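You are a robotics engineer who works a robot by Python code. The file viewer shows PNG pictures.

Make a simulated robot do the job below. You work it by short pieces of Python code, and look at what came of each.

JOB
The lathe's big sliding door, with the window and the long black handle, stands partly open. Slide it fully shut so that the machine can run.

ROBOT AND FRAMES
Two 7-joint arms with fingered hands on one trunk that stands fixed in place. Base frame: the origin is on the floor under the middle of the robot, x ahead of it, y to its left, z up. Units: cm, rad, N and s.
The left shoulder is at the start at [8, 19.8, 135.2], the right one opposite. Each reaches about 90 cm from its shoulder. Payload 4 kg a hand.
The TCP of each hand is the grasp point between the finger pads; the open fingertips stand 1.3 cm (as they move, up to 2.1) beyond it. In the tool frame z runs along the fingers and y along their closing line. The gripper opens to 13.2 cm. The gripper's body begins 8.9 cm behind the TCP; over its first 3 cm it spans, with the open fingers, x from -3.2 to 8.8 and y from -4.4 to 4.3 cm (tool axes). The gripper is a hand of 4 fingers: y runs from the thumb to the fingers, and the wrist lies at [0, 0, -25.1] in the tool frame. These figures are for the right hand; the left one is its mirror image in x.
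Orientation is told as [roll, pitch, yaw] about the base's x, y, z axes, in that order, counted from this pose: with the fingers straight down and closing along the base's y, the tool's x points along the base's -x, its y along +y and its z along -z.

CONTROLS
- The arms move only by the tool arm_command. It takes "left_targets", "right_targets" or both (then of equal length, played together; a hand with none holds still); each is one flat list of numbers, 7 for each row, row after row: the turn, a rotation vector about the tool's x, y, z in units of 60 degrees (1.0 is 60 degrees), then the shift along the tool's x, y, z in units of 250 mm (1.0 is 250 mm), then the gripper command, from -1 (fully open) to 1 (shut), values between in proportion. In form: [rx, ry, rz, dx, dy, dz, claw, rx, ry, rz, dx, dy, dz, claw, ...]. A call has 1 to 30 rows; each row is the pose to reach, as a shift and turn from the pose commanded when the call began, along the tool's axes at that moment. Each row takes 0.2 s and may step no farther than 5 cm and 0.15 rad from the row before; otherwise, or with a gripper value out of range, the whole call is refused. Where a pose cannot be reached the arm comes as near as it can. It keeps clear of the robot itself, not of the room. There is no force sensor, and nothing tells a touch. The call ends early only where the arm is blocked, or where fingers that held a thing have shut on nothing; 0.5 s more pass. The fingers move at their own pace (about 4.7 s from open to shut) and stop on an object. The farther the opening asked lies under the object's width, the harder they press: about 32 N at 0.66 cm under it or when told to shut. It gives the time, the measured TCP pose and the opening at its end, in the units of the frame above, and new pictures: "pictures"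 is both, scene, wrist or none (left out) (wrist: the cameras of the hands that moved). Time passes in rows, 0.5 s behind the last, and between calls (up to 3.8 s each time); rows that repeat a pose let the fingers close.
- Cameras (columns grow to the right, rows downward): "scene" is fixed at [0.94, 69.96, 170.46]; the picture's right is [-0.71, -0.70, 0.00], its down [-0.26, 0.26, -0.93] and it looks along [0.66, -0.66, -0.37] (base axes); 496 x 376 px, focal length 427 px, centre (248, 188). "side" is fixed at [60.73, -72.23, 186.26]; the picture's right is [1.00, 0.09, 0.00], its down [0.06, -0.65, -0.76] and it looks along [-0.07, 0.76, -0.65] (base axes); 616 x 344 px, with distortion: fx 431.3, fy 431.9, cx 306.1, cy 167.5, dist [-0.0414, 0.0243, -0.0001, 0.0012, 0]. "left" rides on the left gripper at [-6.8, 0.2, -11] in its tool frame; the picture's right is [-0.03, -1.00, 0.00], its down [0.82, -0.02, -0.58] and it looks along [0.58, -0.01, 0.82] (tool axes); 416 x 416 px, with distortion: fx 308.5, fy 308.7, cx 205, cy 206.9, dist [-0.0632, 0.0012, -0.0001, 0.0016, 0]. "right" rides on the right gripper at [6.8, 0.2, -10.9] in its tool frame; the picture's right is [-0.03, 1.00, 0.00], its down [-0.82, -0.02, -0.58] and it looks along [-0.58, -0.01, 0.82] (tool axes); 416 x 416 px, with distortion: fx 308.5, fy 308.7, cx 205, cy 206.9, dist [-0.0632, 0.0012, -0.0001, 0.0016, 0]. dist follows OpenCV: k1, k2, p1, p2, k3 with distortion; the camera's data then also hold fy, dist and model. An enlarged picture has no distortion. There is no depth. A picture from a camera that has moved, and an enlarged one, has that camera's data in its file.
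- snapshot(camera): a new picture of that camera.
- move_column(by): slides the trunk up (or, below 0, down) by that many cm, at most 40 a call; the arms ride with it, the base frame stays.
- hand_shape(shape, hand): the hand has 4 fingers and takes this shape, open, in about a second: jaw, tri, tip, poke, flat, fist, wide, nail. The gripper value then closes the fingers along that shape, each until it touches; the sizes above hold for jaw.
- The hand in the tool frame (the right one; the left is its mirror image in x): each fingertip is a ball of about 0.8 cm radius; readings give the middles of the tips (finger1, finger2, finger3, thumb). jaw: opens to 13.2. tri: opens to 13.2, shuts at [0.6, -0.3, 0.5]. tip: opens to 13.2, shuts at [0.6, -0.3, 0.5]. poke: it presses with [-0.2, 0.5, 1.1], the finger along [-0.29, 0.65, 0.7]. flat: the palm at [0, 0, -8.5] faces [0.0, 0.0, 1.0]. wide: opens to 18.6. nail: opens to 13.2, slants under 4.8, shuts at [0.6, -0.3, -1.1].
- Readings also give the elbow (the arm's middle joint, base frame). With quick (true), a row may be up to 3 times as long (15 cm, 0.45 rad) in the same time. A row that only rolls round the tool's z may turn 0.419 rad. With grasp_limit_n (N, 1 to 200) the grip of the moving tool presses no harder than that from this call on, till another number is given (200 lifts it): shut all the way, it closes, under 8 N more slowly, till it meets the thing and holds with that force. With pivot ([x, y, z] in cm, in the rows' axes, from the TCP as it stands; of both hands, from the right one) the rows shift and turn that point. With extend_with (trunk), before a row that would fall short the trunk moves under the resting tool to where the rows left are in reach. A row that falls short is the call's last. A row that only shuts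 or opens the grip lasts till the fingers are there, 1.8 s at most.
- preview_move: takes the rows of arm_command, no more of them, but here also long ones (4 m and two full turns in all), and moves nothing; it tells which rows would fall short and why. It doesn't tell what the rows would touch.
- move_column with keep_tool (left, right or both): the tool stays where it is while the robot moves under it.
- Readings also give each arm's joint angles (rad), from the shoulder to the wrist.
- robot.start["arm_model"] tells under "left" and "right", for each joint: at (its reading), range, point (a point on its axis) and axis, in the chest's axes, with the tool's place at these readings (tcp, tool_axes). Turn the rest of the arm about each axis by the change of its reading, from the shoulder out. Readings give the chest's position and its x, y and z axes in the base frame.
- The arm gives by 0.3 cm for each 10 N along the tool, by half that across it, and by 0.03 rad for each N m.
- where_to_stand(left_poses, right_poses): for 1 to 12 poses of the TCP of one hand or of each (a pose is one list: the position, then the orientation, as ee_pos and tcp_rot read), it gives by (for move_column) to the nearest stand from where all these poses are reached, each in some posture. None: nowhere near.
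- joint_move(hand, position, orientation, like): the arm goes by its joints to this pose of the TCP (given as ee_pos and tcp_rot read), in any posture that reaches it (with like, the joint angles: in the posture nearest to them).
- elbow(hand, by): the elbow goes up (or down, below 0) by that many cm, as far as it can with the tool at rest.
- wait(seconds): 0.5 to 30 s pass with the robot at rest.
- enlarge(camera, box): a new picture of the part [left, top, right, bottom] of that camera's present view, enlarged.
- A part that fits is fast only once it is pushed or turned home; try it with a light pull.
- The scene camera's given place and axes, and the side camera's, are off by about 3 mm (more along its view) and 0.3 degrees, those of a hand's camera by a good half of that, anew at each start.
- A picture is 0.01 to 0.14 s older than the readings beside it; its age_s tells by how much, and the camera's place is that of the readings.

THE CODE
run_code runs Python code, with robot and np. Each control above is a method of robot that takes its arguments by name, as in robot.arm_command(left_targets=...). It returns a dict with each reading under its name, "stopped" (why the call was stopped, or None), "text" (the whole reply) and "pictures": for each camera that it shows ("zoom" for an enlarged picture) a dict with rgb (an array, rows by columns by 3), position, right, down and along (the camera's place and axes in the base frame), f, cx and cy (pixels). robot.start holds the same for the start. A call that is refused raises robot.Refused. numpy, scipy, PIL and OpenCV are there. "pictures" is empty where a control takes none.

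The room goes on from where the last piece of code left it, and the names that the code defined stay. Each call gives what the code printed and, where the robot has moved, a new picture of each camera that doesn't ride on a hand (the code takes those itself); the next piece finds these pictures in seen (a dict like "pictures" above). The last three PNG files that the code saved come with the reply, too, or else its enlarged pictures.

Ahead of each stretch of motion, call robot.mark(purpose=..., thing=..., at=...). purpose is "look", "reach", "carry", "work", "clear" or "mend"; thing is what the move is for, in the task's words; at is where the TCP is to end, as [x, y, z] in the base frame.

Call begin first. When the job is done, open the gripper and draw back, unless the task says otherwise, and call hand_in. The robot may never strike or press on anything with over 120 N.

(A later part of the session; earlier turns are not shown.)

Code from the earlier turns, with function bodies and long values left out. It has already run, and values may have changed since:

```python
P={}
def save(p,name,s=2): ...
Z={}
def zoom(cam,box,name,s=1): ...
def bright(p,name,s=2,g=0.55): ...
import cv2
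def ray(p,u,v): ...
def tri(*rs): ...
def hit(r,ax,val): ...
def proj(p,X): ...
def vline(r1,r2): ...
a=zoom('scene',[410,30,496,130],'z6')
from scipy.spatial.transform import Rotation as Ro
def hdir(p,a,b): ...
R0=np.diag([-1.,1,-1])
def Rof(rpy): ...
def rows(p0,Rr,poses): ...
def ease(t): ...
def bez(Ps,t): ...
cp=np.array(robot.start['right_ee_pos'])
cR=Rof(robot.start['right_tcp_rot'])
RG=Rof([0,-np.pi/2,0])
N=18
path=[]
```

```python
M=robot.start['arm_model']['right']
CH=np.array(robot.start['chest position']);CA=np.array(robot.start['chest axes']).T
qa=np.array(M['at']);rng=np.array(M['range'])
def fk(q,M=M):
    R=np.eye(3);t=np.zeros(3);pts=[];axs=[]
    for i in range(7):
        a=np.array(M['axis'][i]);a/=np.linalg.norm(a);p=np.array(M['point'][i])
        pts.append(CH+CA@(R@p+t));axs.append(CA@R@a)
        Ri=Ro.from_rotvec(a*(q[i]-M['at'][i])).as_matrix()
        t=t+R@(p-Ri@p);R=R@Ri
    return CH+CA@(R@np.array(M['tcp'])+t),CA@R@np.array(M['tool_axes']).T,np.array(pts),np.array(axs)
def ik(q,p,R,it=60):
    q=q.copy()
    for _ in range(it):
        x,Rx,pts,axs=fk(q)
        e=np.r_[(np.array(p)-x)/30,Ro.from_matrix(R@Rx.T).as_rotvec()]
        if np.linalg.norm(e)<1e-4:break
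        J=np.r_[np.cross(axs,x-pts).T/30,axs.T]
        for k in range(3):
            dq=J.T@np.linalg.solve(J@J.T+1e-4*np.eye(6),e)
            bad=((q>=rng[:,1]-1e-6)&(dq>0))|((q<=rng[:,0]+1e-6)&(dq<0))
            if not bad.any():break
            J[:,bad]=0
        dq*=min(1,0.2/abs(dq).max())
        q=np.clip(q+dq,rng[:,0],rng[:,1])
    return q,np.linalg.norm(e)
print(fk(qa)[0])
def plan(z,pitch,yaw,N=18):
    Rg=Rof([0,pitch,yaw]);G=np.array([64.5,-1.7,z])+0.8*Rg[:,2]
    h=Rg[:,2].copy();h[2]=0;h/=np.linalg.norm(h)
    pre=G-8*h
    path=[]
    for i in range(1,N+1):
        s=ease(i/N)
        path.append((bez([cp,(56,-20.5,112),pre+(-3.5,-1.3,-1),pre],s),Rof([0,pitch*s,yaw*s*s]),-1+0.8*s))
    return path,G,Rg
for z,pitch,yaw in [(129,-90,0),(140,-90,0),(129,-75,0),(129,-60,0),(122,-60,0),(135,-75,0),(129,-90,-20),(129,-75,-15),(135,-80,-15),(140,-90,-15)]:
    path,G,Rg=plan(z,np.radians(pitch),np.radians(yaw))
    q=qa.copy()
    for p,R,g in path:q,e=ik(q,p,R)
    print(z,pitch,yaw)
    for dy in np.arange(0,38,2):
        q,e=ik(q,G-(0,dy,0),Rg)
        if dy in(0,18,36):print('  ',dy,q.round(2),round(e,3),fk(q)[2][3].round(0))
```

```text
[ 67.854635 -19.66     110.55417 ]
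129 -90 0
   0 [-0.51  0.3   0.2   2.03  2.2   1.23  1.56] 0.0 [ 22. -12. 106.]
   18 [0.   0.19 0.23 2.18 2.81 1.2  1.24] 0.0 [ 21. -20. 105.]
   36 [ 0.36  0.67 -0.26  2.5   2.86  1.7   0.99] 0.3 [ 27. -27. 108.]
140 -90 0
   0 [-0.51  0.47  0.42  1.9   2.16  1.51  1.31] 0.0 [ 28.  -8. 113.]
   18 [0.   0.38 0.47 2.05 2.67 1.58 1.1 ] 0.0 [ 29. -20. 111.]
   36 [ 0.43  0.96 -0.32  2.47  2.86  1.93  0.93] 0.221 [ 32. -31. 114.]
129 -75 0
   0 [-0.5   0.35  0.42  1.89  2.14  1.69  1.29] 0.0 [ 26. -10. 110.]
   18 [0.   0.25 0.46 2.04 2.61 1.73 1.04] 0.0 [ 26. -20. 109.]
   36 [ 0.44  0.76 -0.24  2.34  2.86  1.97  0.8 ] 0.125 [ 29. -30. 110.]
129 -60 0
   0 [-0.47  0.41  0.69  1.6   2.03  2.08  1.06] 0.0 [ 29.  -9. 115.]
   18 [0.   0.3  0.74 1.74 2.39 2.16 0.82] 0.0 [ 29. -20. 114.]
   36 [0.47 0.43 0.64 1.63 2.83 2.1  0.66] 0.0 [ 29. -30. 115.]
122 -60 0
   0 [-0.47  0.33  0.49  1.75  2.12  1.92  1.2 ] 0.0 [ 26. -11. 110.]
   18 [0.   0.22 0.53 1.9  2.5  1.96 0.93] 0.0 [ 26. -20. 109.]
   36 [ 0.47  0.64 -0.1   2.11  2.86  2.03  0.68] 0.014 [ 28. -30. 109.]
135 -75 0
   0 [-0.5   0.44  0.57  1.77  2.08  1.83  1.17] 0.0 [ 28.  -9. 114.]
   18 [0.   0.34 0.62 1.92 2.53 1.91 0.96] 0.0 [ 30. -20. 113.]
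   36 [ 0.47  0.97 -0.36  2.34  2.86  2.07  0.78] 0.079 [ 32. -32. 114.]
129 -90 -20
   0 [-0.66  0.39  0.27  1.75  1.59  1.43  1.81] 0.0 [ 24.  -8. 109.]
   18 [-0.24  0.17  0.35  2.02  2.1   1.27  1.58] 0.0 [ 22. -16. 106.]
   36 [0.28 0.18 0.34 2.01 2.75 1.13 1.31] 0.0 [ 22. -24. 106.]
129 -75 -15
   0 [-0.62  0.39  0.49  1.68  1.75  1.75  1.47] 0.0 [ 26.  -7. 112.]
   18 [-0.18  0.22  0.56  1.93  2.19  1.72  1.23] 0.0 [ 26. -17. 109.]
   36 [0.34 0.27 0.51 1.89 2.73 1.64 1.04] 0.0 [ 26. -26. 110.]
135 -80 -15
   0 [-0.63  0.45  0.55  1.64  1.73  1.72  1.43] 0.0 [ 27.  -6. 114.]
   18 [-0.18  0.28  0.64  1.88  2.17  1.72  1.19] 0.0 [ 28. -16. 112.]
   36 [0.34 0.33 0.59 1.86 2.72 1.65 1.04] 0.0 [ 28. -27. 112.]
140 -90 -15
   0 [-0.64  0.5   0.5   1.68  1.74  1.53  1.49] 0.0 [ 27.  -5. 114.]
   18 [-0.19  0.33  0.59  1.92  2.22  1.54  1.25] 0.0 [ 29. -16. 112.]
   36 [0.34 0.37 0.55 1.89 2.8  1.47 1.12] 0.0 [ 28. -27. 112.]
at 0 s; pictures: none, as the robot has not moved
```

```python
path,G,Rg=plan(135,np.radians(-75),np.radians(-12))
print(G)
print(robot.preview_move(right_targets=rows(cp,cR,path+[(G-(0,d,0),Rg,-0.2) for d in (0,6,12,18,24,30,36,39)]+[(G-(0,36,0)-10*Rg[:,2],Rg,-0.2)]))['text'])
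q=qa.copy()
for p,R,g in path:
    q,e=ik(q,p,R)
    w=(1-g)/2*13.2/2+1.6
    pts=np.array([p+R@np.array([a,b*ww,c]) for a in(-2.7,2.7) for b in(-1,1) for c,ww in((2.1,w),(-5,w+1))])
    dd=min(np.hypot(max(69.5-x,0),max(-10.7-y,0)) for x,y,z in pts)
    dh=min(np.hypot(x-64.5,y+1.6)-1.1 for x,y,z in pts)
    print(p.round(1),q.round(2),fk(q)[2][5].round(0),round(dd,1),round(dh,1))
```

```text
[ 65.25585442  -1.86066182 134.79294476]
every row is in reach
right fingertips at the last pose, as now bent (base frame): [[57.0, -28.7, 135.7], [58.0, -28.9, 139.2], [54.9, -43.4, 139.2], [54.0, -43.2, 135.7]]
[ 67.9 -19.7 110.3] [0.   0.95 0.37 0.74 1.92 2.78 0.35] [ 68. -20. 135.] 0.0 7.8
[ 67.  -19.7 110.5] [0.   0.83 0.49 0.77 1.87 2.84 0.3 ] [ 66. -20. 136.] 0.0 7.9
[ 65.7 -19.5 111. ] [-0.    0.68  0.68  0.8   1.85  2.86  0.28] [ 63. -20. 136.] 1.3 8.0
[ 64.1 -19.1 111.8] [-0.01  0.52  0.86  0.85  1.84  2.86  0.29] [ 60. -19. 137.] 2.5 7.7
[ 62.4 -18.3 113.1] [-0.03  0.36  1.01  0.94  1.83  2.86  0.31] [ 56. -18. 137.] 4.0 6.9
[ 60.7 -17.  114.9] [-0.06  0.23  1.11  1.05  1.82  2.86  0.33] [ 52. -17. 139.] 5.5 6.3
[ 59.2 -15.2 117.3] [-0.12  0.14  1.18  1.18  1.78  2.86  0.37] [ 48. -15. 140.] 6.8 5.5
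[ 57.9 -13.1 119.9] [-0.19  0.08  1.21  1.3   1.74  2.84  0.43] [ 45. -13. 141.] 8.0 4.3
[ 56.9 -10.7 122.8] [-0.28  0.06  1.21  1.41  1.68  2.8   0.5 ] [ 42. -10. 143.] 8.8 3.4
[ 56.3  -8.3 125.7] [-0.39  0.09  1.18  1.49  1.62  2.73  0.58] [ 39.  -7. 144.] 9.3 3.3
[ 56.   -6.1 128.3] [-0.49  0.14  1.12  1.56  1.57  2.64  0.67] [ 37.  -4. 145.] 9.6 3.8
[ 55.9  -4.1 130.5] [-0.58  0.2   1.04  1.61  1.54  2.52  0.77] [ 35.  -2. 145.] 9.6 4.6
[ 56.1  -2.6 132.3] [-0.65  0.25  0.95  1.66  1.53  2.39  0.88] [ 34.   0. 145.] 9.5 5.3
[ 56.4  -1.5 133.5] [-0.7   0.28  0.88  1.69  1.54  2.26  0.98] [ 34.   2. 144.] 9.2 5.8
[ 56.7  -0.8 134.2] [-0.74  0.3   0.82  1.71  1.54  2.15  1.07] [ 34.   3. 143.] 8.9 6.0
[ 57.1  -0.4 134.6] [-0.75  0.31  0.78  1.72  1.55  2.06  1.14] [ 34.   4. 142.] 8.5 6.0
[ 57.3  -0.2 134.8] [-0.76  0.31  0.75  1.73  1.56  2.01  1.19] [ 34.   5. 142.] 8.3 6.0
[ 57.4  -0.2 134.8] [-0.76  0.31  0.74  1.73  1.56  1.99  1.21] [ 34.   5. 141.] 8.2 6.0
at 0 s; pictures: scene, side
```

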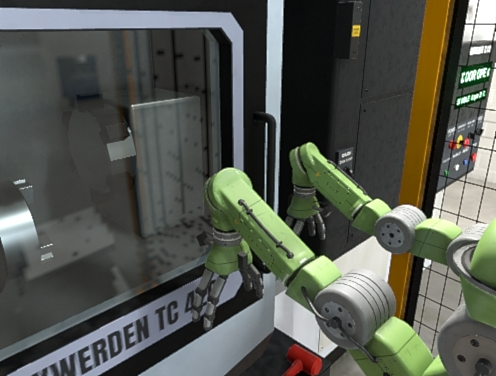

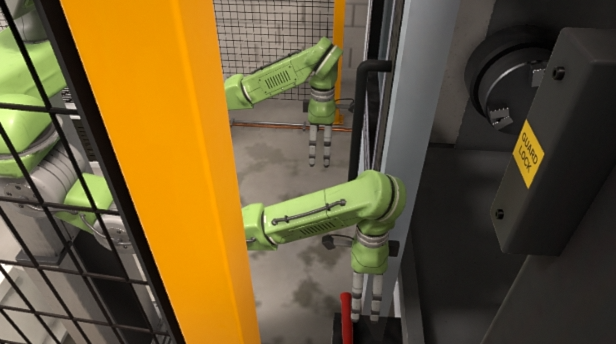

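```python
pre=path[-1][0];N=18
path=[]
for i in range(1,N+1):
    s=ease(i/N)
    path.append((bez([cp,(55,-22,112),pre+(-4,-1.3,-1),pre],s),Rof([0,np.radians(-75)*s,np.radians(-12)*s*s]),-1+0.95*s))
def go(path,**kw):
    global cp,cR
    r=robot.arm_command(right_targets=rows(cp,cR,path),**kw)
    cp,cR=np.array(path[-1][0],float),path[-1][1]
    print(r['text']);return r
pv=robot.preview_move(right_targets=rows(cp,cR,path))['text'];print(pv)
if pv.startswith('every row'):
    robot.mark(purpose='reach',thing="the sliding door's long black handle",at=[float(x) for x in G])
    r=go(path,pictures='wrist')
    W=r['pictures']['right'];bright(W,'w.png',g=0.7)
```

```text
every row is in reach
right fingertips at the last pose, as now bent (base frame): [[58.7, 7.0, 133.1], [59.6, 6.8, 136.6], [56.5, -7.7, 136.6], [55.6, -7.5, 133.1]]
clock: 4.7
left_ee_pos: [56.61, 19.8, 115.37]
left_tcp_rot: [0.001, 0.0, -0.001]
left_gripper_width: 13.19
left_shape: jaw
left_fingertips: [[-1.81, 7.44, 0.45], [1.69, 7.41, 0.51], [1.81, -7.36, 0.44], [-1.77, -7.34, 0.49]]
left_joint angles: [0.0, 0.353, 1.642, 0.061, 1.862, 2.843, -2.85]
left_elbow: [27.39, 19.76, 129.7]
right_ee_pos: [57.13, -0.35, 135.06]
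right_tcp_rot: [0.001, -1.31, -0.21]
right_gripper_width: 6.94
right_shape: jaw
right_fingertips: [[1.83, 4.2, 0.48], [-1.83, 4.24, 0.49], [-1.76, -4.21, 0.45], [1.83, -4.37, 0.47]]
right_joint angles: [-0.773, 0.293, 0.766, 1.735, 1.545, 1.993, 1.201]
right_elbow: [22.97, -4.84, 113.89]
right joints allow a turn about the tool's z of: [1.745, -4.538]
trunk travel left (down, up): [-76.2, 7.8]
chest position: [0.18, 0.13, 135.23]
chest axes: [[1.0, 0.0, -0.0025], [0.0, 1.0, -0.0008], [0.0025, 0.0008, 1.0]]
at 5 s; pictures: scene, side, w.png
```

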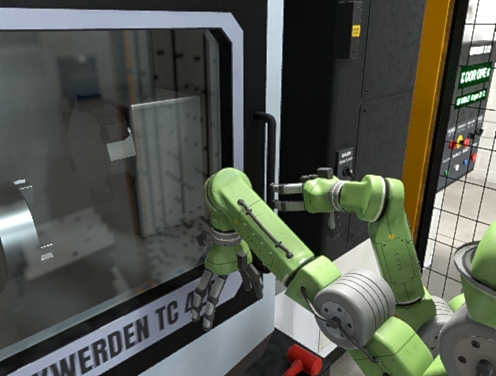

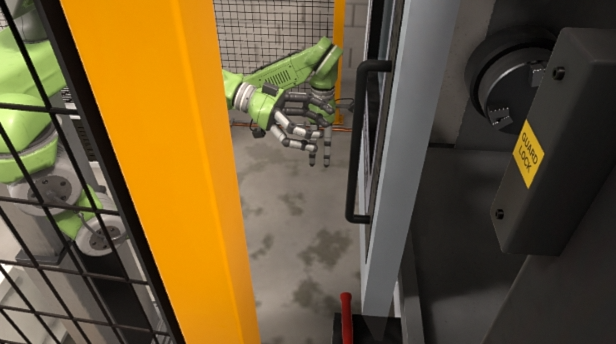

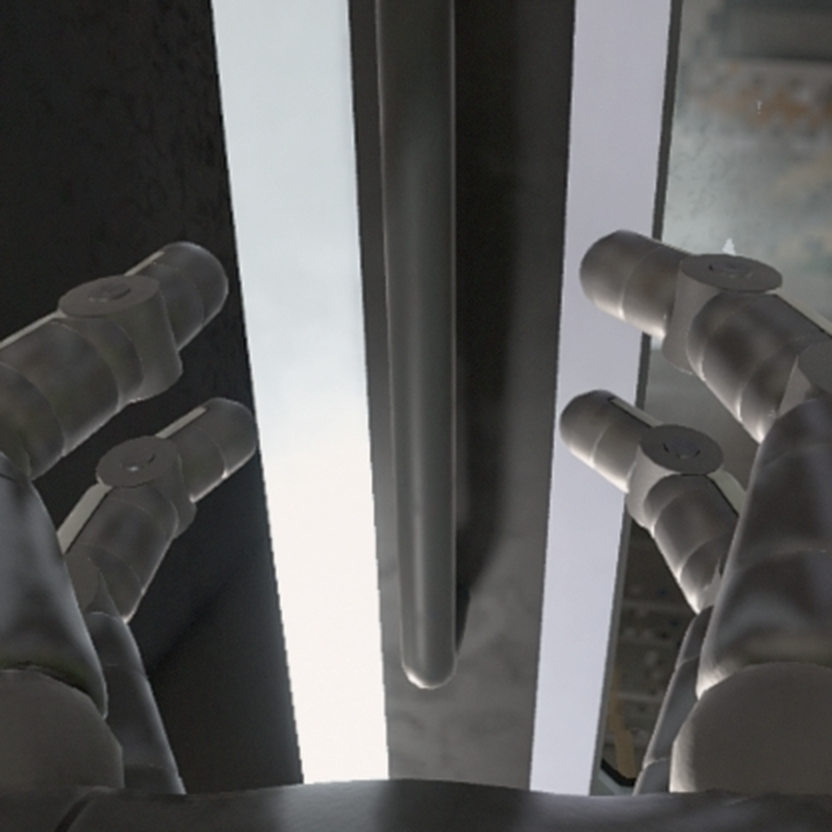

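```python
rs=ray(Z['z2'],420/2,650/2);rc=ray(Z['z1'],493/2,700/2)
for u,v,wd in((415.5,10,79),(421,300,68),(428,620,55)):
    rw=ray(W,u/2,v/2);print(vline(rw,rs)[0],vline(rw,rc)[0])
print('top',tri(ray(W,429/2,672/2),ray(Z['z1'],490/2,295/2),ray(Z['z2'],470/2,265/2)))
print('edge',hit(ray(W,248/2,350/2),0,69.7))
a=zoom('side',[240,80,400,170],'z7');bright(a,'z7.png',g=0.8)
a=zoom('side',[310,180,420,242],'z8');bright(a,'z8.png',g=0.8)
```

```text
[ 64.56  -1.61 126.49] [ 64.3   -1.56 126.56]
[ 64.56  -1.59 134.8 ] [ 64.28  -1.53 134.75]
[ 64.56  -1.53 147.44] [ 64.21  -1.46 147.14]
top (array([ 64.52,  -1.46, 149.64]), [0.3, 0.22, 0.25])
edge [ 69.7  -10.66 138.06]
z7 (346, 616, 3) {'position': array([ 60.73, -72.23, 186.26]), 'right': array([0.9959, 0.0905, 0.    ]), 'down': array([ 0.059 , -0.6494, -0.7581]), 'along': array([-0.0686,  0.755 , -0.6521]), 'f': 1655.6, 'cx': 254.6, 'cy': 336.5, 'age_s': 0.081}
z8 (346, 616, 3) {'position': array([ 60.73, -72.23, 186.26]), 'right': array([0.9959, 0.0905, 0.    ]), 'down': array([ 0.059 , -0.6494, -0.7581]), 'along': array([-0.0686,  0.755 , -0.6521]), 'f': 2403.3, 'cx': -21.4, 'cy': -69.5, 'age_s': 0.081}
at 5 s; pictures: z7.png, z8.png
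```

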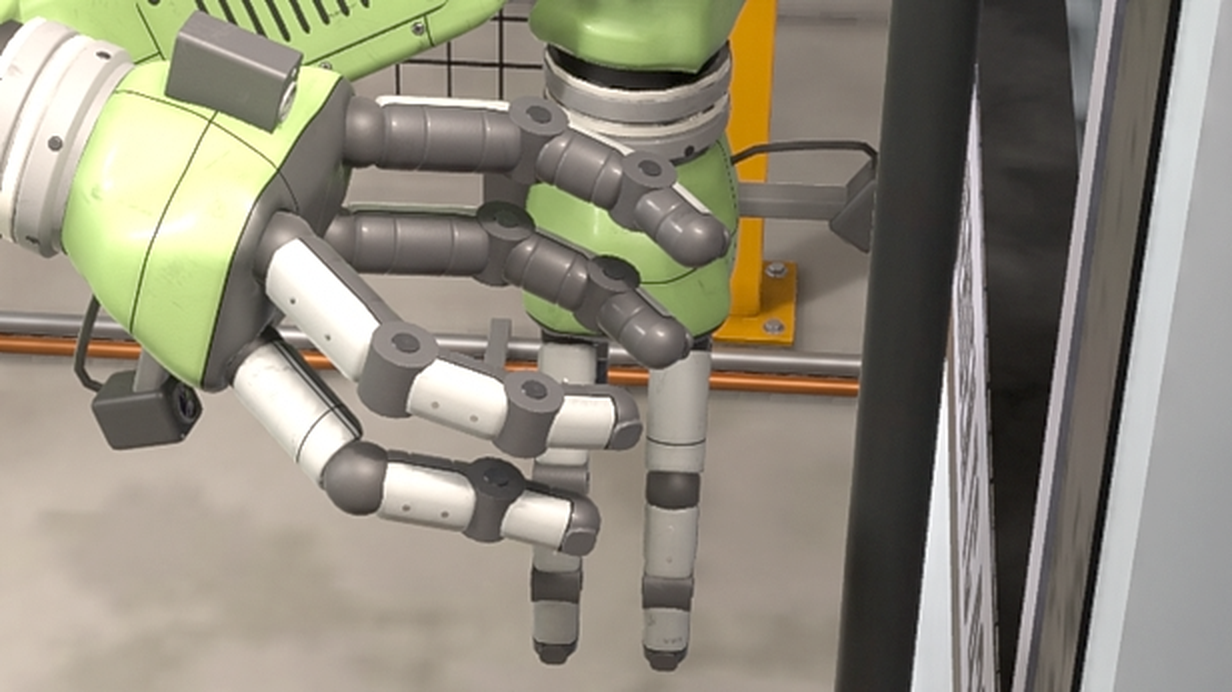

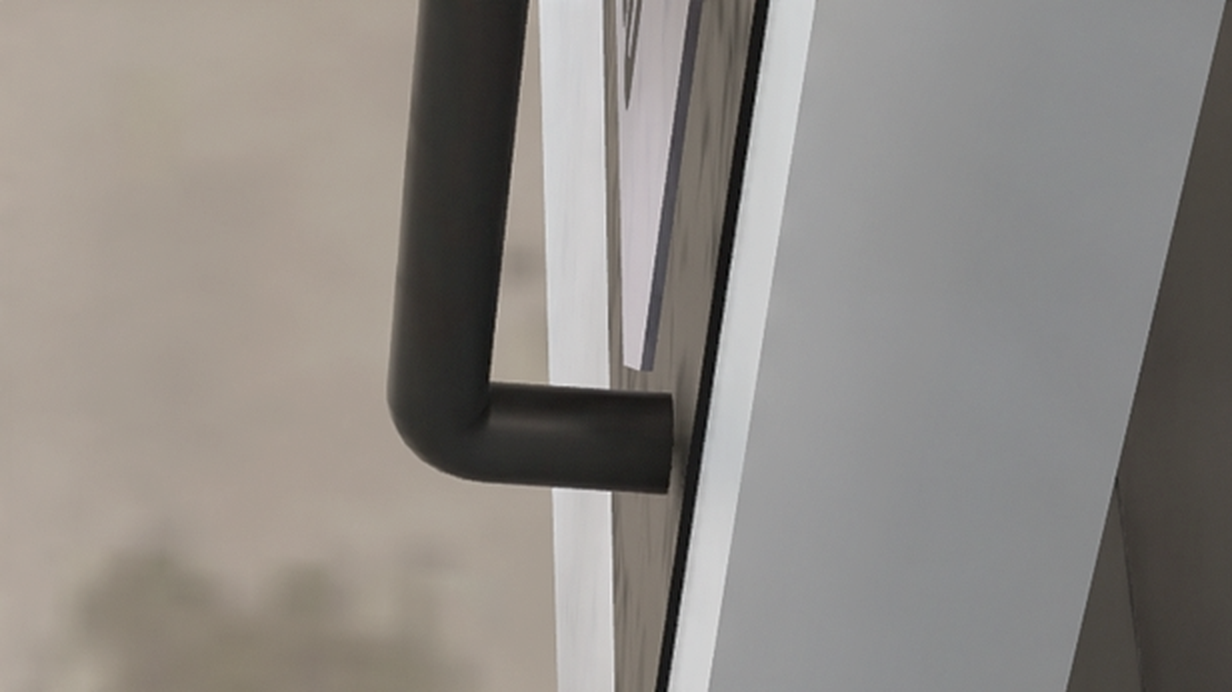

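```python
G=np.array([65.5,-1.62,134.8]);p0=cp.copy()
path=[(p0+(G-p0)*ease(i/7),Rg,-0.05+0.35*i/7) for i in range(1,8)]+[(G,Rg,1.0)]
r=go(path,pictures='wrist')
W=r['pictures']['right'];bright(W,'w.png',g=0.7)
a=zoom('side',[270,80,430,170],'z7');bright(a,'z7.png',g=0.8)
```

```text
clock: 8.9
left_ee_pos: [56.86, 19.82, 115.33]
left_tcp_rot: [0.001, 0.002, -0.001]
left_gripper_width: 13.19
left_shape: jaw
left_fingertips: [[-1.81, 7.44, 0.45], [1.69, 7.41, 0.51], [1.81, -7.36, 0.44], [-1.77, -7.34, 0.49]]
left_joint angles: [0.0, 0.344, 1.658, 0.059, 1.861, 2.845, -2.852]
left_elbow: [27.56, 19.59, 129.48]
right_ee_pos: [65.87, -1.87, 134.68]
right_tcp_rot: [-0.001, -1.31, -0.21]
right_gripper_width: 1.26
right_shape: jaw
right_fingertips: [[1.82, 1.42, 0.3], [-1.8, 0.43, 0.28], [-1.86, -0.18, 0.18], [1.88, -1.08, 0.29]]
right_joint angles: [-0.606, 0.447, 0.649, 1.593, 1.782, 1.824, 1.323]
right_elbow: [27.42, -6.24, 115.69]
right joints allow a turn about the tool's z of: [1.745, -4.712]
trunk travel left (down, up): [-76.2, 7.8]
chest position: [0.76, 0.04, 135.19]
chest axes: [[1.0, -0.0001, -0.0058], [0.0001, 1.0, -0.0004], [0.0058, 0.0004, 1.0]]
z7 (346, 616, 3) {'position': array([ 60.73, -72.23, 186.26]), 'right': array([0.9959, 0.0905, 0.    ]), 'down': array([ 0.059 , -0.6494, -0.7581]), 'along': array([-0.0686,  0.755 , -0.6521]), 'f': 1654.8, 'cx': 138.7, 'cy': 336.7, 'age_s': 0.102}
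at 9 s; pictures: scene, side, w.png, z7.png
```

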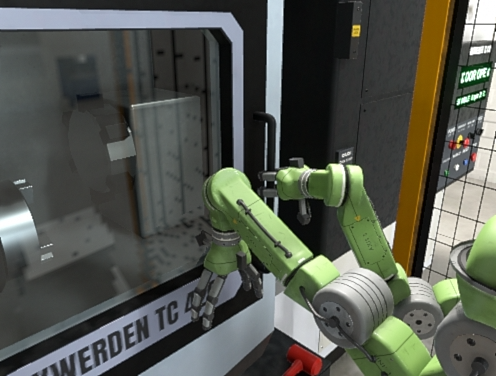

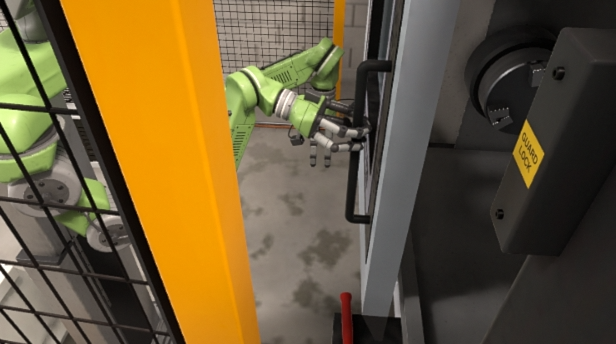

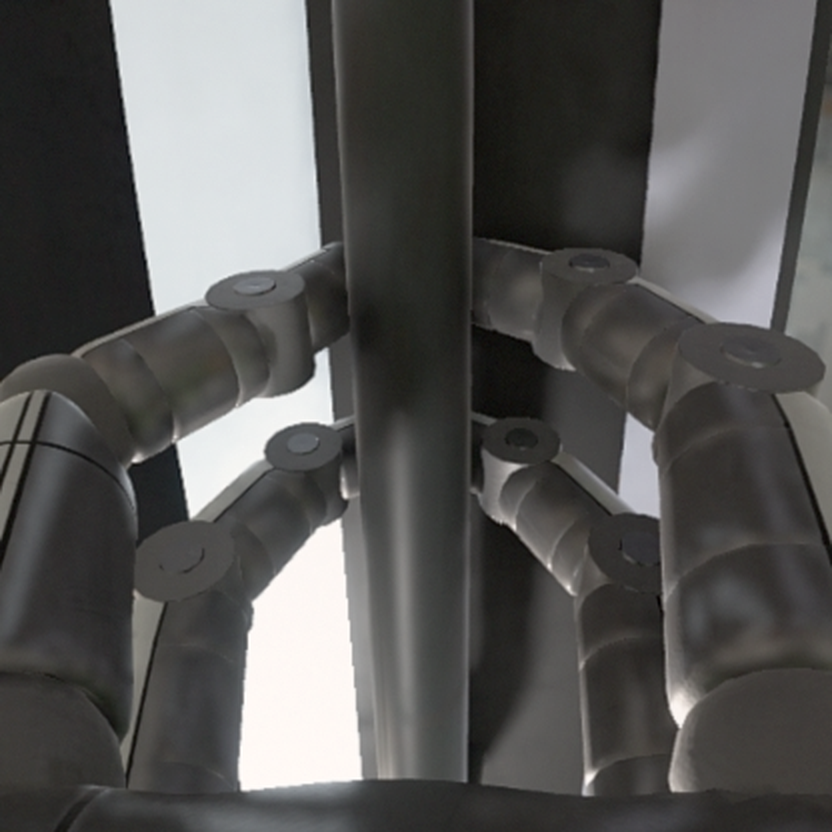

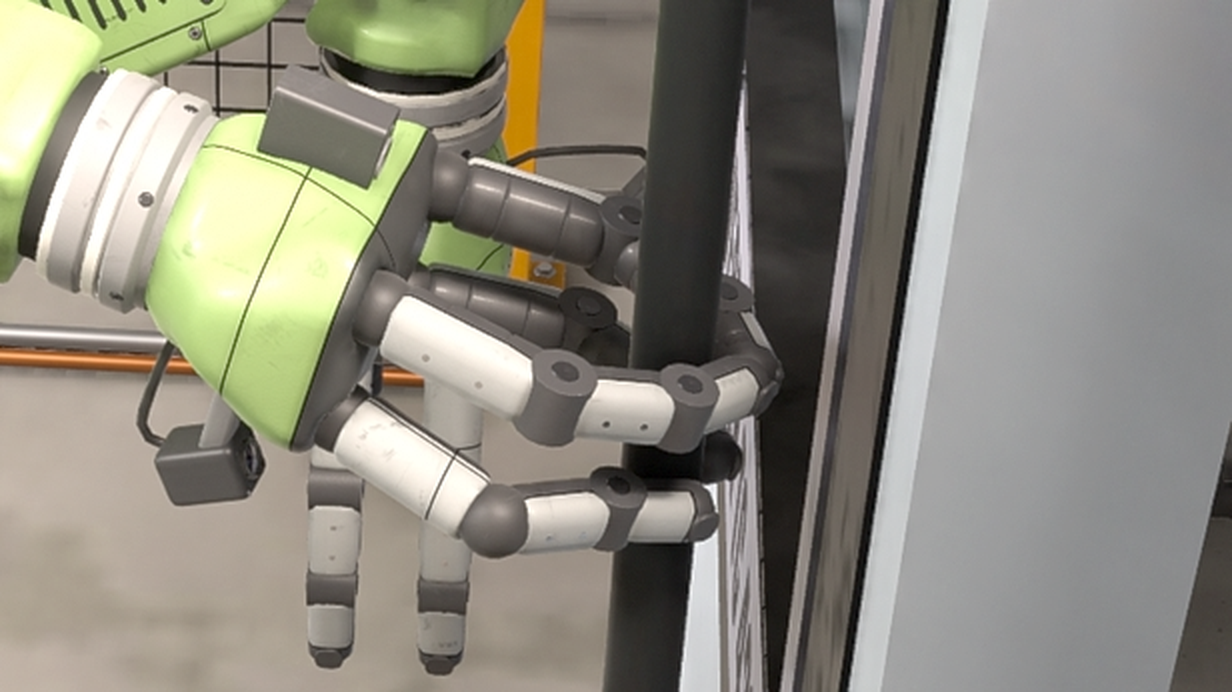

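```python
robot.mark(purpose='work',thing="the lathe's sliding door, by its handle",at=[65.5,-37.8,134.8])
n=26;v=np.minimum(1,np.minimum((np.arange(n)+0.7)/6,(n-np.arange(n)-0.3)/6));s=np.cumsum(v)/v.sum()
r=go([(G-np.array([0,31*k,0]),Rg,1.0) for k in s],pictures='wrist')
W=r['pictures']['right'];bright(W,'w.png',g=0.7)
a=zoom('scene',[290,0,420,100],'z4');bright(a,'z4.png')
```

```text
clock: 14.3
left_ee_pos: [56.83, 20.01, 115.22]
left_tcp_rot: [-0.001, 0.006, -0.001]
left_gripper_width: 13.19
left_shape: jaw
left_fingertips: [[-1.81, 7.44, 0.45], [1.69, 7.41, 0.51], [1.81, -7.36, 0.44], [-1.77, -7.34, 0.49]]
left_joint angles: [-0.002, 0.339, 1.669, 0.054, 1.861, 2.845, -2.85]
left_elbow: [27.37, 19.67, 129.75]
right_ee_pos: [66.25, -32.2, 134.59]
right_tcp_rot: [0.016, -1.31, -0.231]
right_gripper_width: 0.9
right_shape: jaw
right_fingertips: [[1.79, 1.41, 0.39], [-1.79, 0.67, 0.41], [-1.86, -0.18, 0.18], [1.82, -0.03, -0.19]]
right_joint angles: [0.225, 0.321, 0.689, 1.819, 2.58, 1.824, 1.002]
right_elbow: [28.78, -24.38, 113.29]
right joints allow a turn about the tool's z of: [2.094, -4.014]
trunk travel left (down, up): [-76.2, 7.8]
chest position: [1.09, 0.33, 135.28]
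chest axes: [[1.0, 0.0, -0.0079], [0.0, 1.0, -0.0025], [0.0079, 0.0025, 1.0]]
z4 (376, 496, 3) {'position': array([  0.94,  69.96, 170.46]), 'right': array([-0.7098, -0.7044,  0.    ]), 'down': array([-0.2582,  0.2602, -0.9304]), 'along': array([ 0.6554, -0.6604, -0.3666]), 'f': 1607.0, 'cx': -154.3, 'cy': 706.9, 'age_s': 0.086}
at 14 s; pictures: scene, side, w.png, z4.png
```

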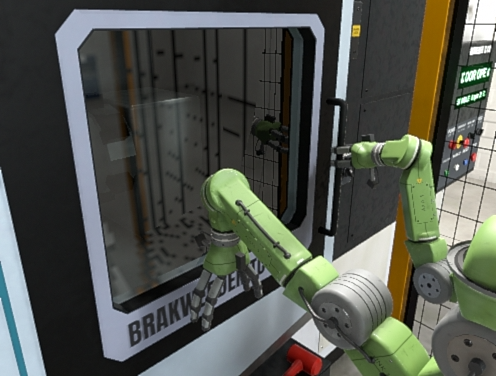

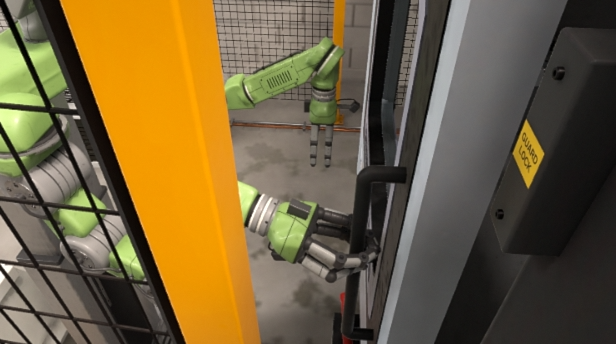

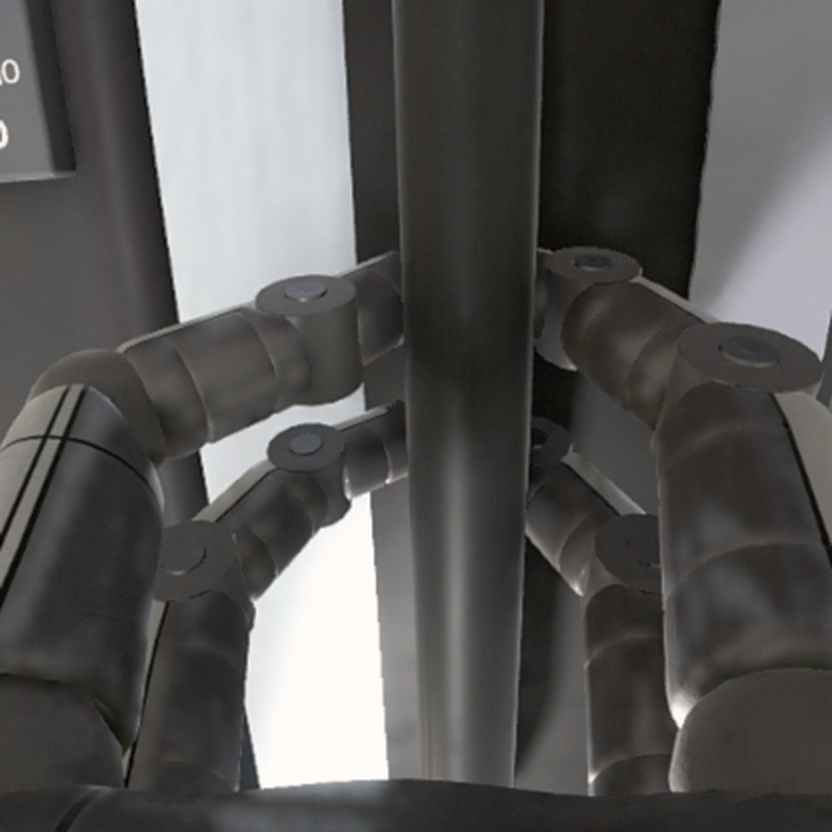

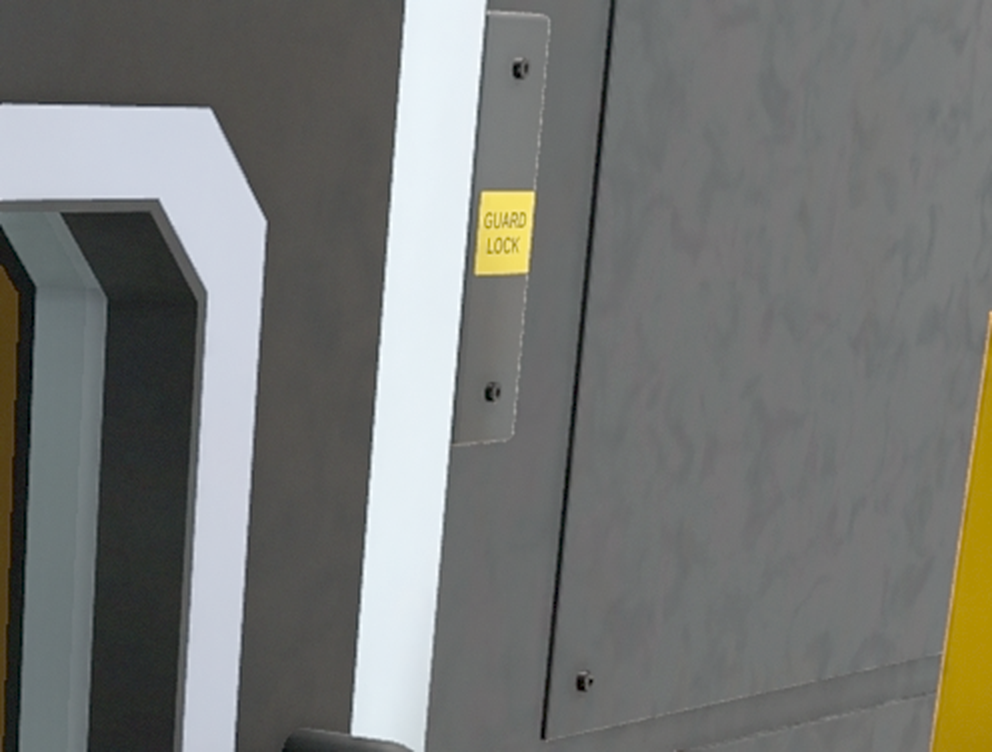

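```python
print('edge scene',hit(ray(Z['z4'],450/2,444/2),0,69.7),'was',hit(ray(Z['z1'],598/2,400/2),0,69.7))
print('edge wrist',hit(ray(W,162/2,200/2),0,69.7))
print('edge tri',vline(ray(Z['z4'],450/2,444/2),ray(seen['side'],467,0)))
a=zoom('side',[440,0,616,270],'z9');bright(a,'z9.png',g=0.55)
a=zoom('side',[340,150,450,212],'z10');bright(a,'z10.png',g=0.55)
print('lock corner',tri(ray(Z['z4'],455/2,444/2),ray(P['side'],1470/3,632/3)),tri(ray(Z['z4'],512/2,438/2),ray(P['side'],1505/3,757/3)))
```

```text
edge scene [ 69.7  -40.05 160.03] was [ 69.7  -10.8  144.91]
edge wrist [ 69.7  -39.69 130.77]
edge tri (array([ 69.53, -39.78, 160.05]), array([ 69.53, -39.78, 175.2 ]))
z9 (346, 616, 3) {'position': array([ 60.73, -72.23, 186.26]), 'right': array([0.9959, 0.0905, 0.    ]), 'down': array([ 0.059 , -0.6494, -0.7581]), 'along': array([-0.0686,  0.755 , -0.6521]), 'f': 546.0, 'cx': 209.6, 'cy': 214.9, 'age_s': 0.078}
z10 (346, 616, 3) {'position': array([ 60.73, -72.23, 186.26]), 'right': array([0.9959, 0.0905, 0.    ]), 'down': array([ 0.059 , -0.6494, -0.7581]), 'along': array([-0.0686,  0.755 , -0.6521]), 'f': 2403.3, 'cx': -189.0, 'cy': 97.7, 'age_s': 0.078}
lock corner (array([ 73.6 , -46.1 , 159.72]), [0.4, 0.4]) (array([ 73.59, -50.38, 159.65]), [0.34, 0.34])
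at 14 s; pictures: z9.png, z10.png
```

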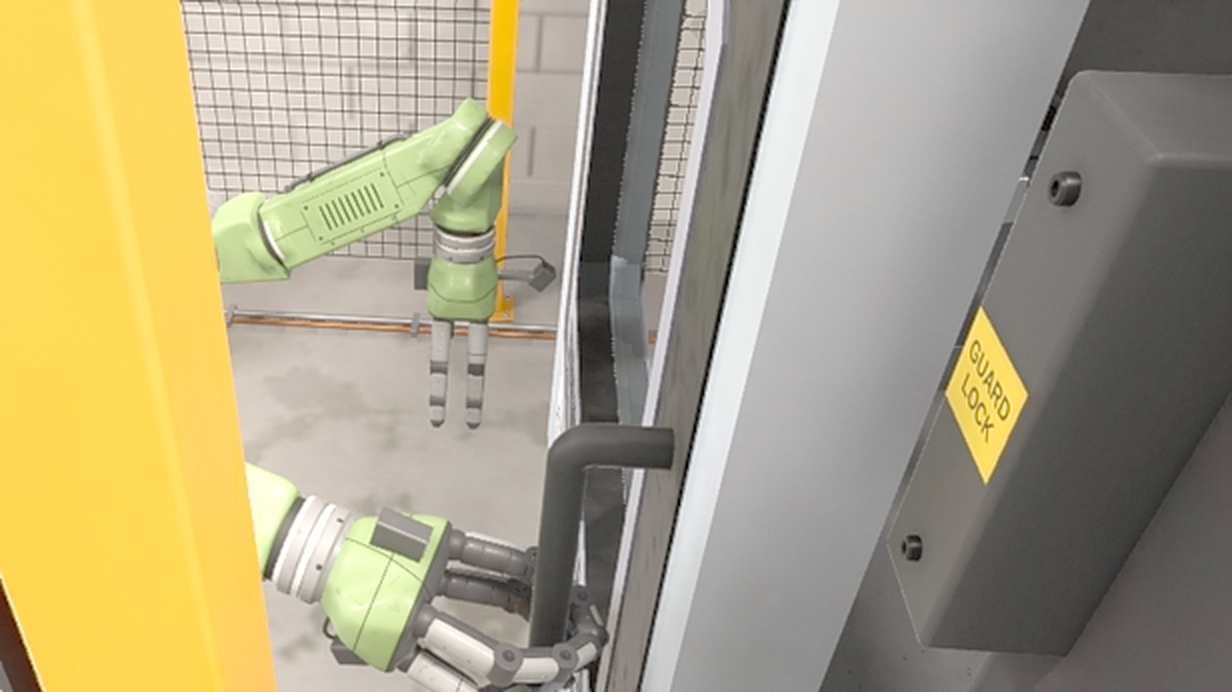

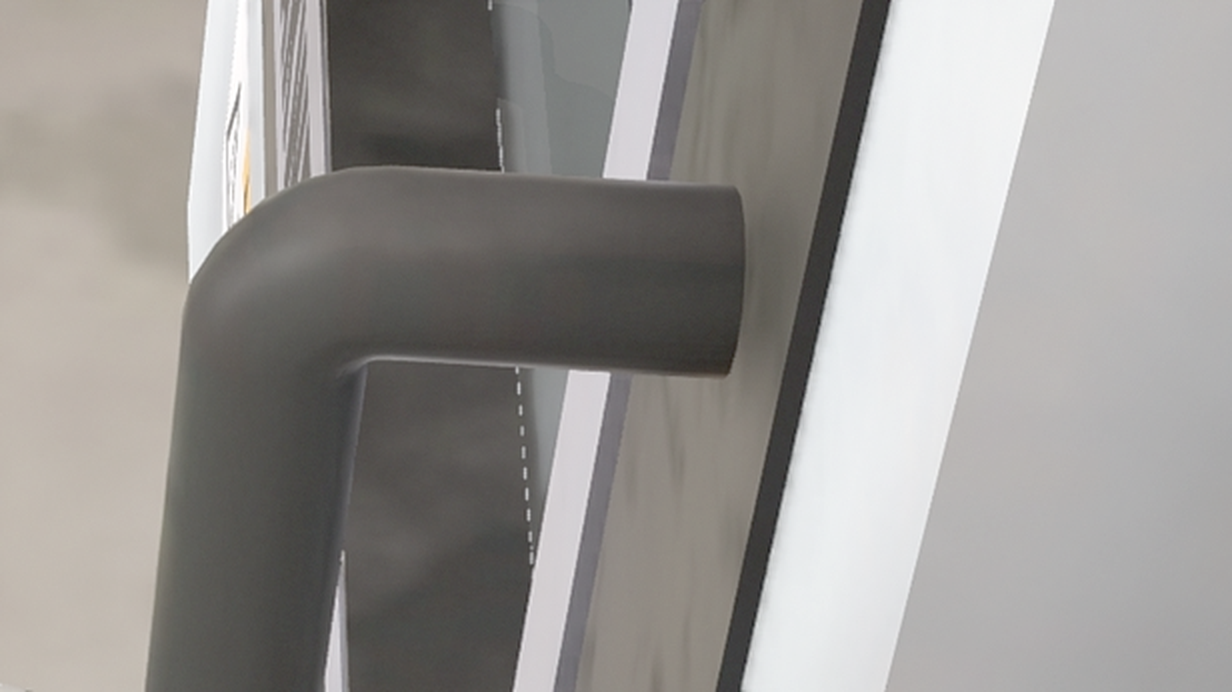

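```python
robot.mark(purpose='work',thing="the lathe's sliding door, by its handle",at=[65.5,-38.7,134.8])
p0=cp.copy()
r=go([(p0-np.array([0,d,0]),Rg,1.0) for d in (0.3,0.9,1.6,2.3,3.0,3.6,4.2,4.7,5.1,5.45,5.75,5.95,6.1)],pictures='wrist')
W=r['pictures']['right'];bright(W,'w.png',g=0.7)
a=zoom('scene',[290,0,420,100],'z4');bright(a,'z4.png')
a=zoom('scene',[410,30,496,130],'z6');bright(a,'z6.png',g=1)
```

```text
clock: 17.2
left_ee_pos: [56.89, 20.17, 115.19]
left_tcp_rot: [-0.003, 0.006, -0.001]
left_gripper_width: 13.19
left_shape: jaw
left_fingertips: [[-1.81, 7.44, 0.45], [1.69, 7.41, 0.51], [1.81, -7.36, 0.44], [-1.77, -7.34, 0.49]]
left_joint angles: [0.0, 0.337, 1.672, 0.052, 1.861, 2.845, -2.85]
left_elbow: [27.22, 19.81, 129.55]
right_ee_pos: [66.21, -38.01, 134.67]
right_tcp_rot: [0.02, -1.315, -0.23]
right_gripper_width: 0.89
right_shape: jaw
right_fingertips: [[1.79, 1.41, 0.39], [-1.79, 0.67, 0.41], [-1.86, -0.18, 0.18], [1.82, -0.03, -0.19]]
right_joint angles: [0.386, 0.367, 0.654, 1.775, 2.758, 1.784, 0.967]
right_elbow: [28.31, -28.49, 113.71]
right joints allow a turn about the tool's z of: [2.094, -4.014]
trunk travel left (down, up): [-76.2, 7.8]
chest position: [1.1, 0.45, 135.25]
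chest axes: [[1.0, 0.0003, -0.0086], [-0.0003, 1.0, -0.0032], [0.0086, 0.0032, 1.0]]
z4 (376, 496, 3) {'position': array([  0.94,  69.96, 170.46]), 'right': array([-0.7098, -0.7044,  0.    ]), 'down': array([-0.2582,  0.2602, -0.9304]), 'along': array([ 0.6554, -0.6604, -0.3666]), 'f': 1607.0, 'cx': -154.3, 'cy': 706.9, 'age_s': 0.066}
z6 (376, 496, 3) {'position': array([  0.94,  69.96, 170.46]), 'right': array([-0.7098, -0.7044,  0.    ]), 'down': array([-0.2582,  0.2602, -0.9304]), 'along': array([ 0.6554, -0.6604, -0.3666]), 'f': 1607.0, 'cx': -436.5, 'cy': 594.1, 'age_s': 0.066}
at 17 s; pictures: scene, side, w.png, z4.png, z6.png
```

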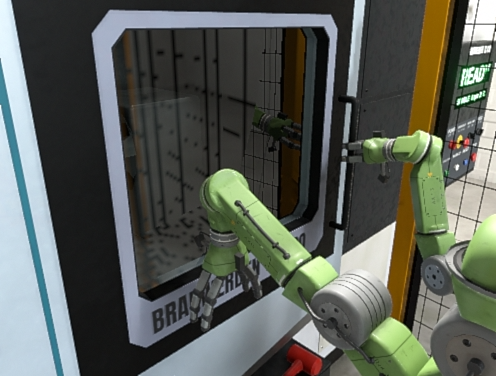

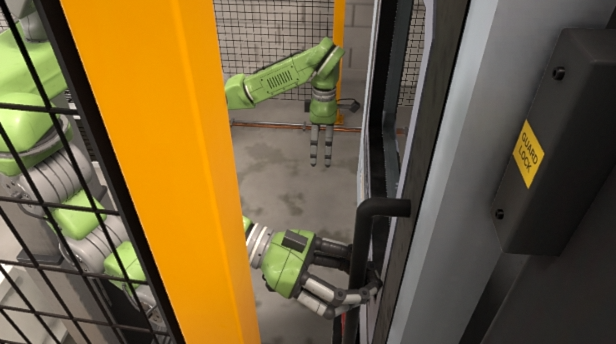

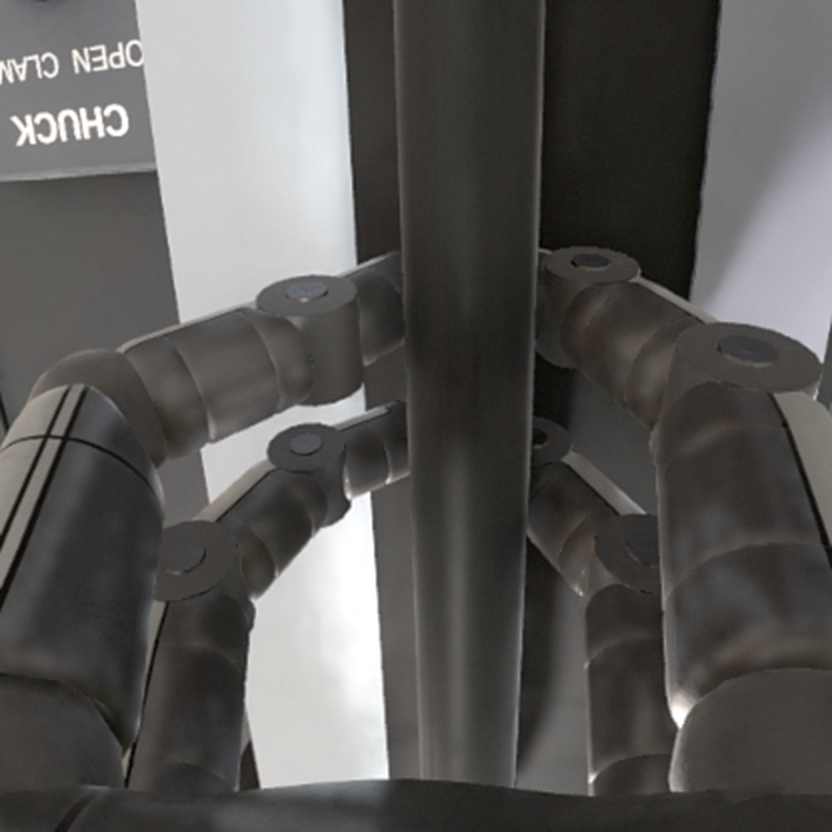

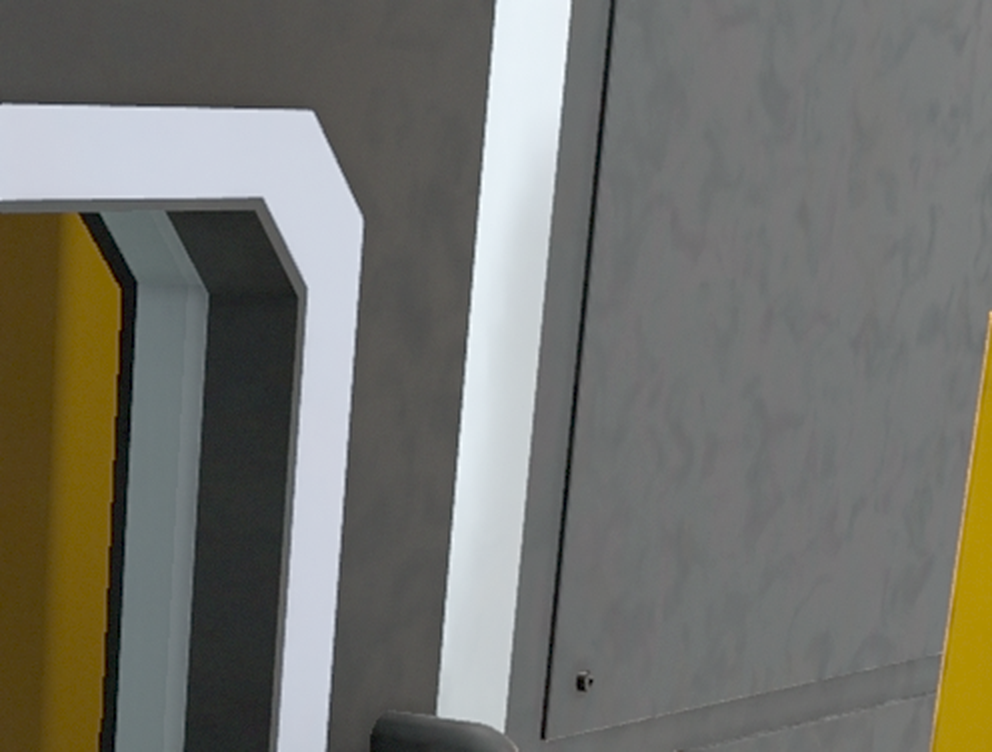

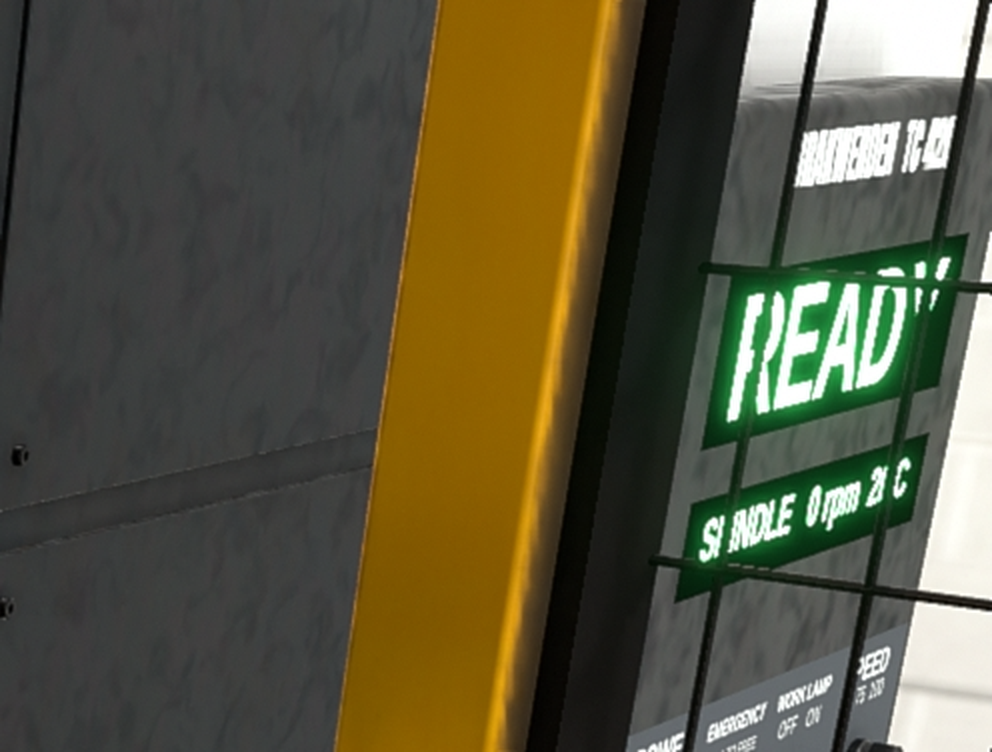

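```python
print('edge scene',hit(ray(Z['z4'],531/2,444/2),0,69.7))
b=zoom('side',[340,180,450,242],'za');bright(b,'za.png',g=0.55)
p0=cp.copy()
r=go([(p0-np.array([0,d,0]),Rg,1.0) for d in (0.2,0.4,0.6)])
a=zoom('side',[340,180,450,242],'zb');bright(a,'zb.png',g=0.55)
```

```text
edge scene [ 69.7  -45.87 159.68]
za (346, 616, 3) {'position': array([ 60.73, -72.23, 186.26]), 'right': array([0.9959, 0.0905, 0.    ]), 'down': array([ 0.059 , -0.6494, -0.7581]), 'along': array([-0.0686,  0.755 , -0.6521]), 'f': 2400.1, 'cx': -188.6, 'cy': -69.4, 'age_s': 0.057}
clock: 18.1
left_ee_pos: [56.8, 20.18, 115.3]
left_tcp_rot: [-0.003, 0.006, -0.001]
left_gripper_width: 13.19
left_shape: jaw
left_fingertips: [[-1.81, 7.44, 0.45], [1.69, 7.41, 0.51], [1.81, -7.36, 0.44], [-1.77, -7.34, 0.49]]
left_joint angles: [-0.003, 0.337, 1.67, 0.052, 1.861, 2.845, -2.848]
left_elbow: [27.28, 19.78, 129.7]
right_ee_pos: [66.37, -38.05, 134.54]
right_tcp_rot: [0.021, -1.313, -0.23]
right_gripper_width: 0.87
right_shape: jaw
right_fingertips: [[1.87, 1.45, 0.4], [-1.79, 0.67, 0.41], [-1.86, -0.18, 0.18], [1.78, 0.14, -0.15]]
right_joint angles: [0.398, 0.37, 0.651, 1.772, 2.773, 1.78, 0.965]
right_elbow: [28.5, -28.1, 113.62]
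right joints allow a turn about the tool's z of: [2.094, -4.014]
trunk travel left (down, up): [-76.2, 7.8]
chest position: [1.05, 0.58, 135.11]
chest axes: [[1.0, 0.0008, -0.0085], [-0.0008, 1.0, -0.0049], [0.0085, 0.0049, 1.0]]
zb (346, 616, 3) {'position': array([ 60.73, -72.23, 186.26]), 'right': array([0.9959, 0.0905, 0.    ]), 'down': array([ 0.059 , -0.6494, -0.7581]), 'along': array([-0.0686,  0.755 , -0.6521]), 'f': 2400.1, 'cx': -188.6, 'cy': -69.4, 'age_s': 0.073}
at 18 s; pictures: scene, side, za.png, zb.png
```

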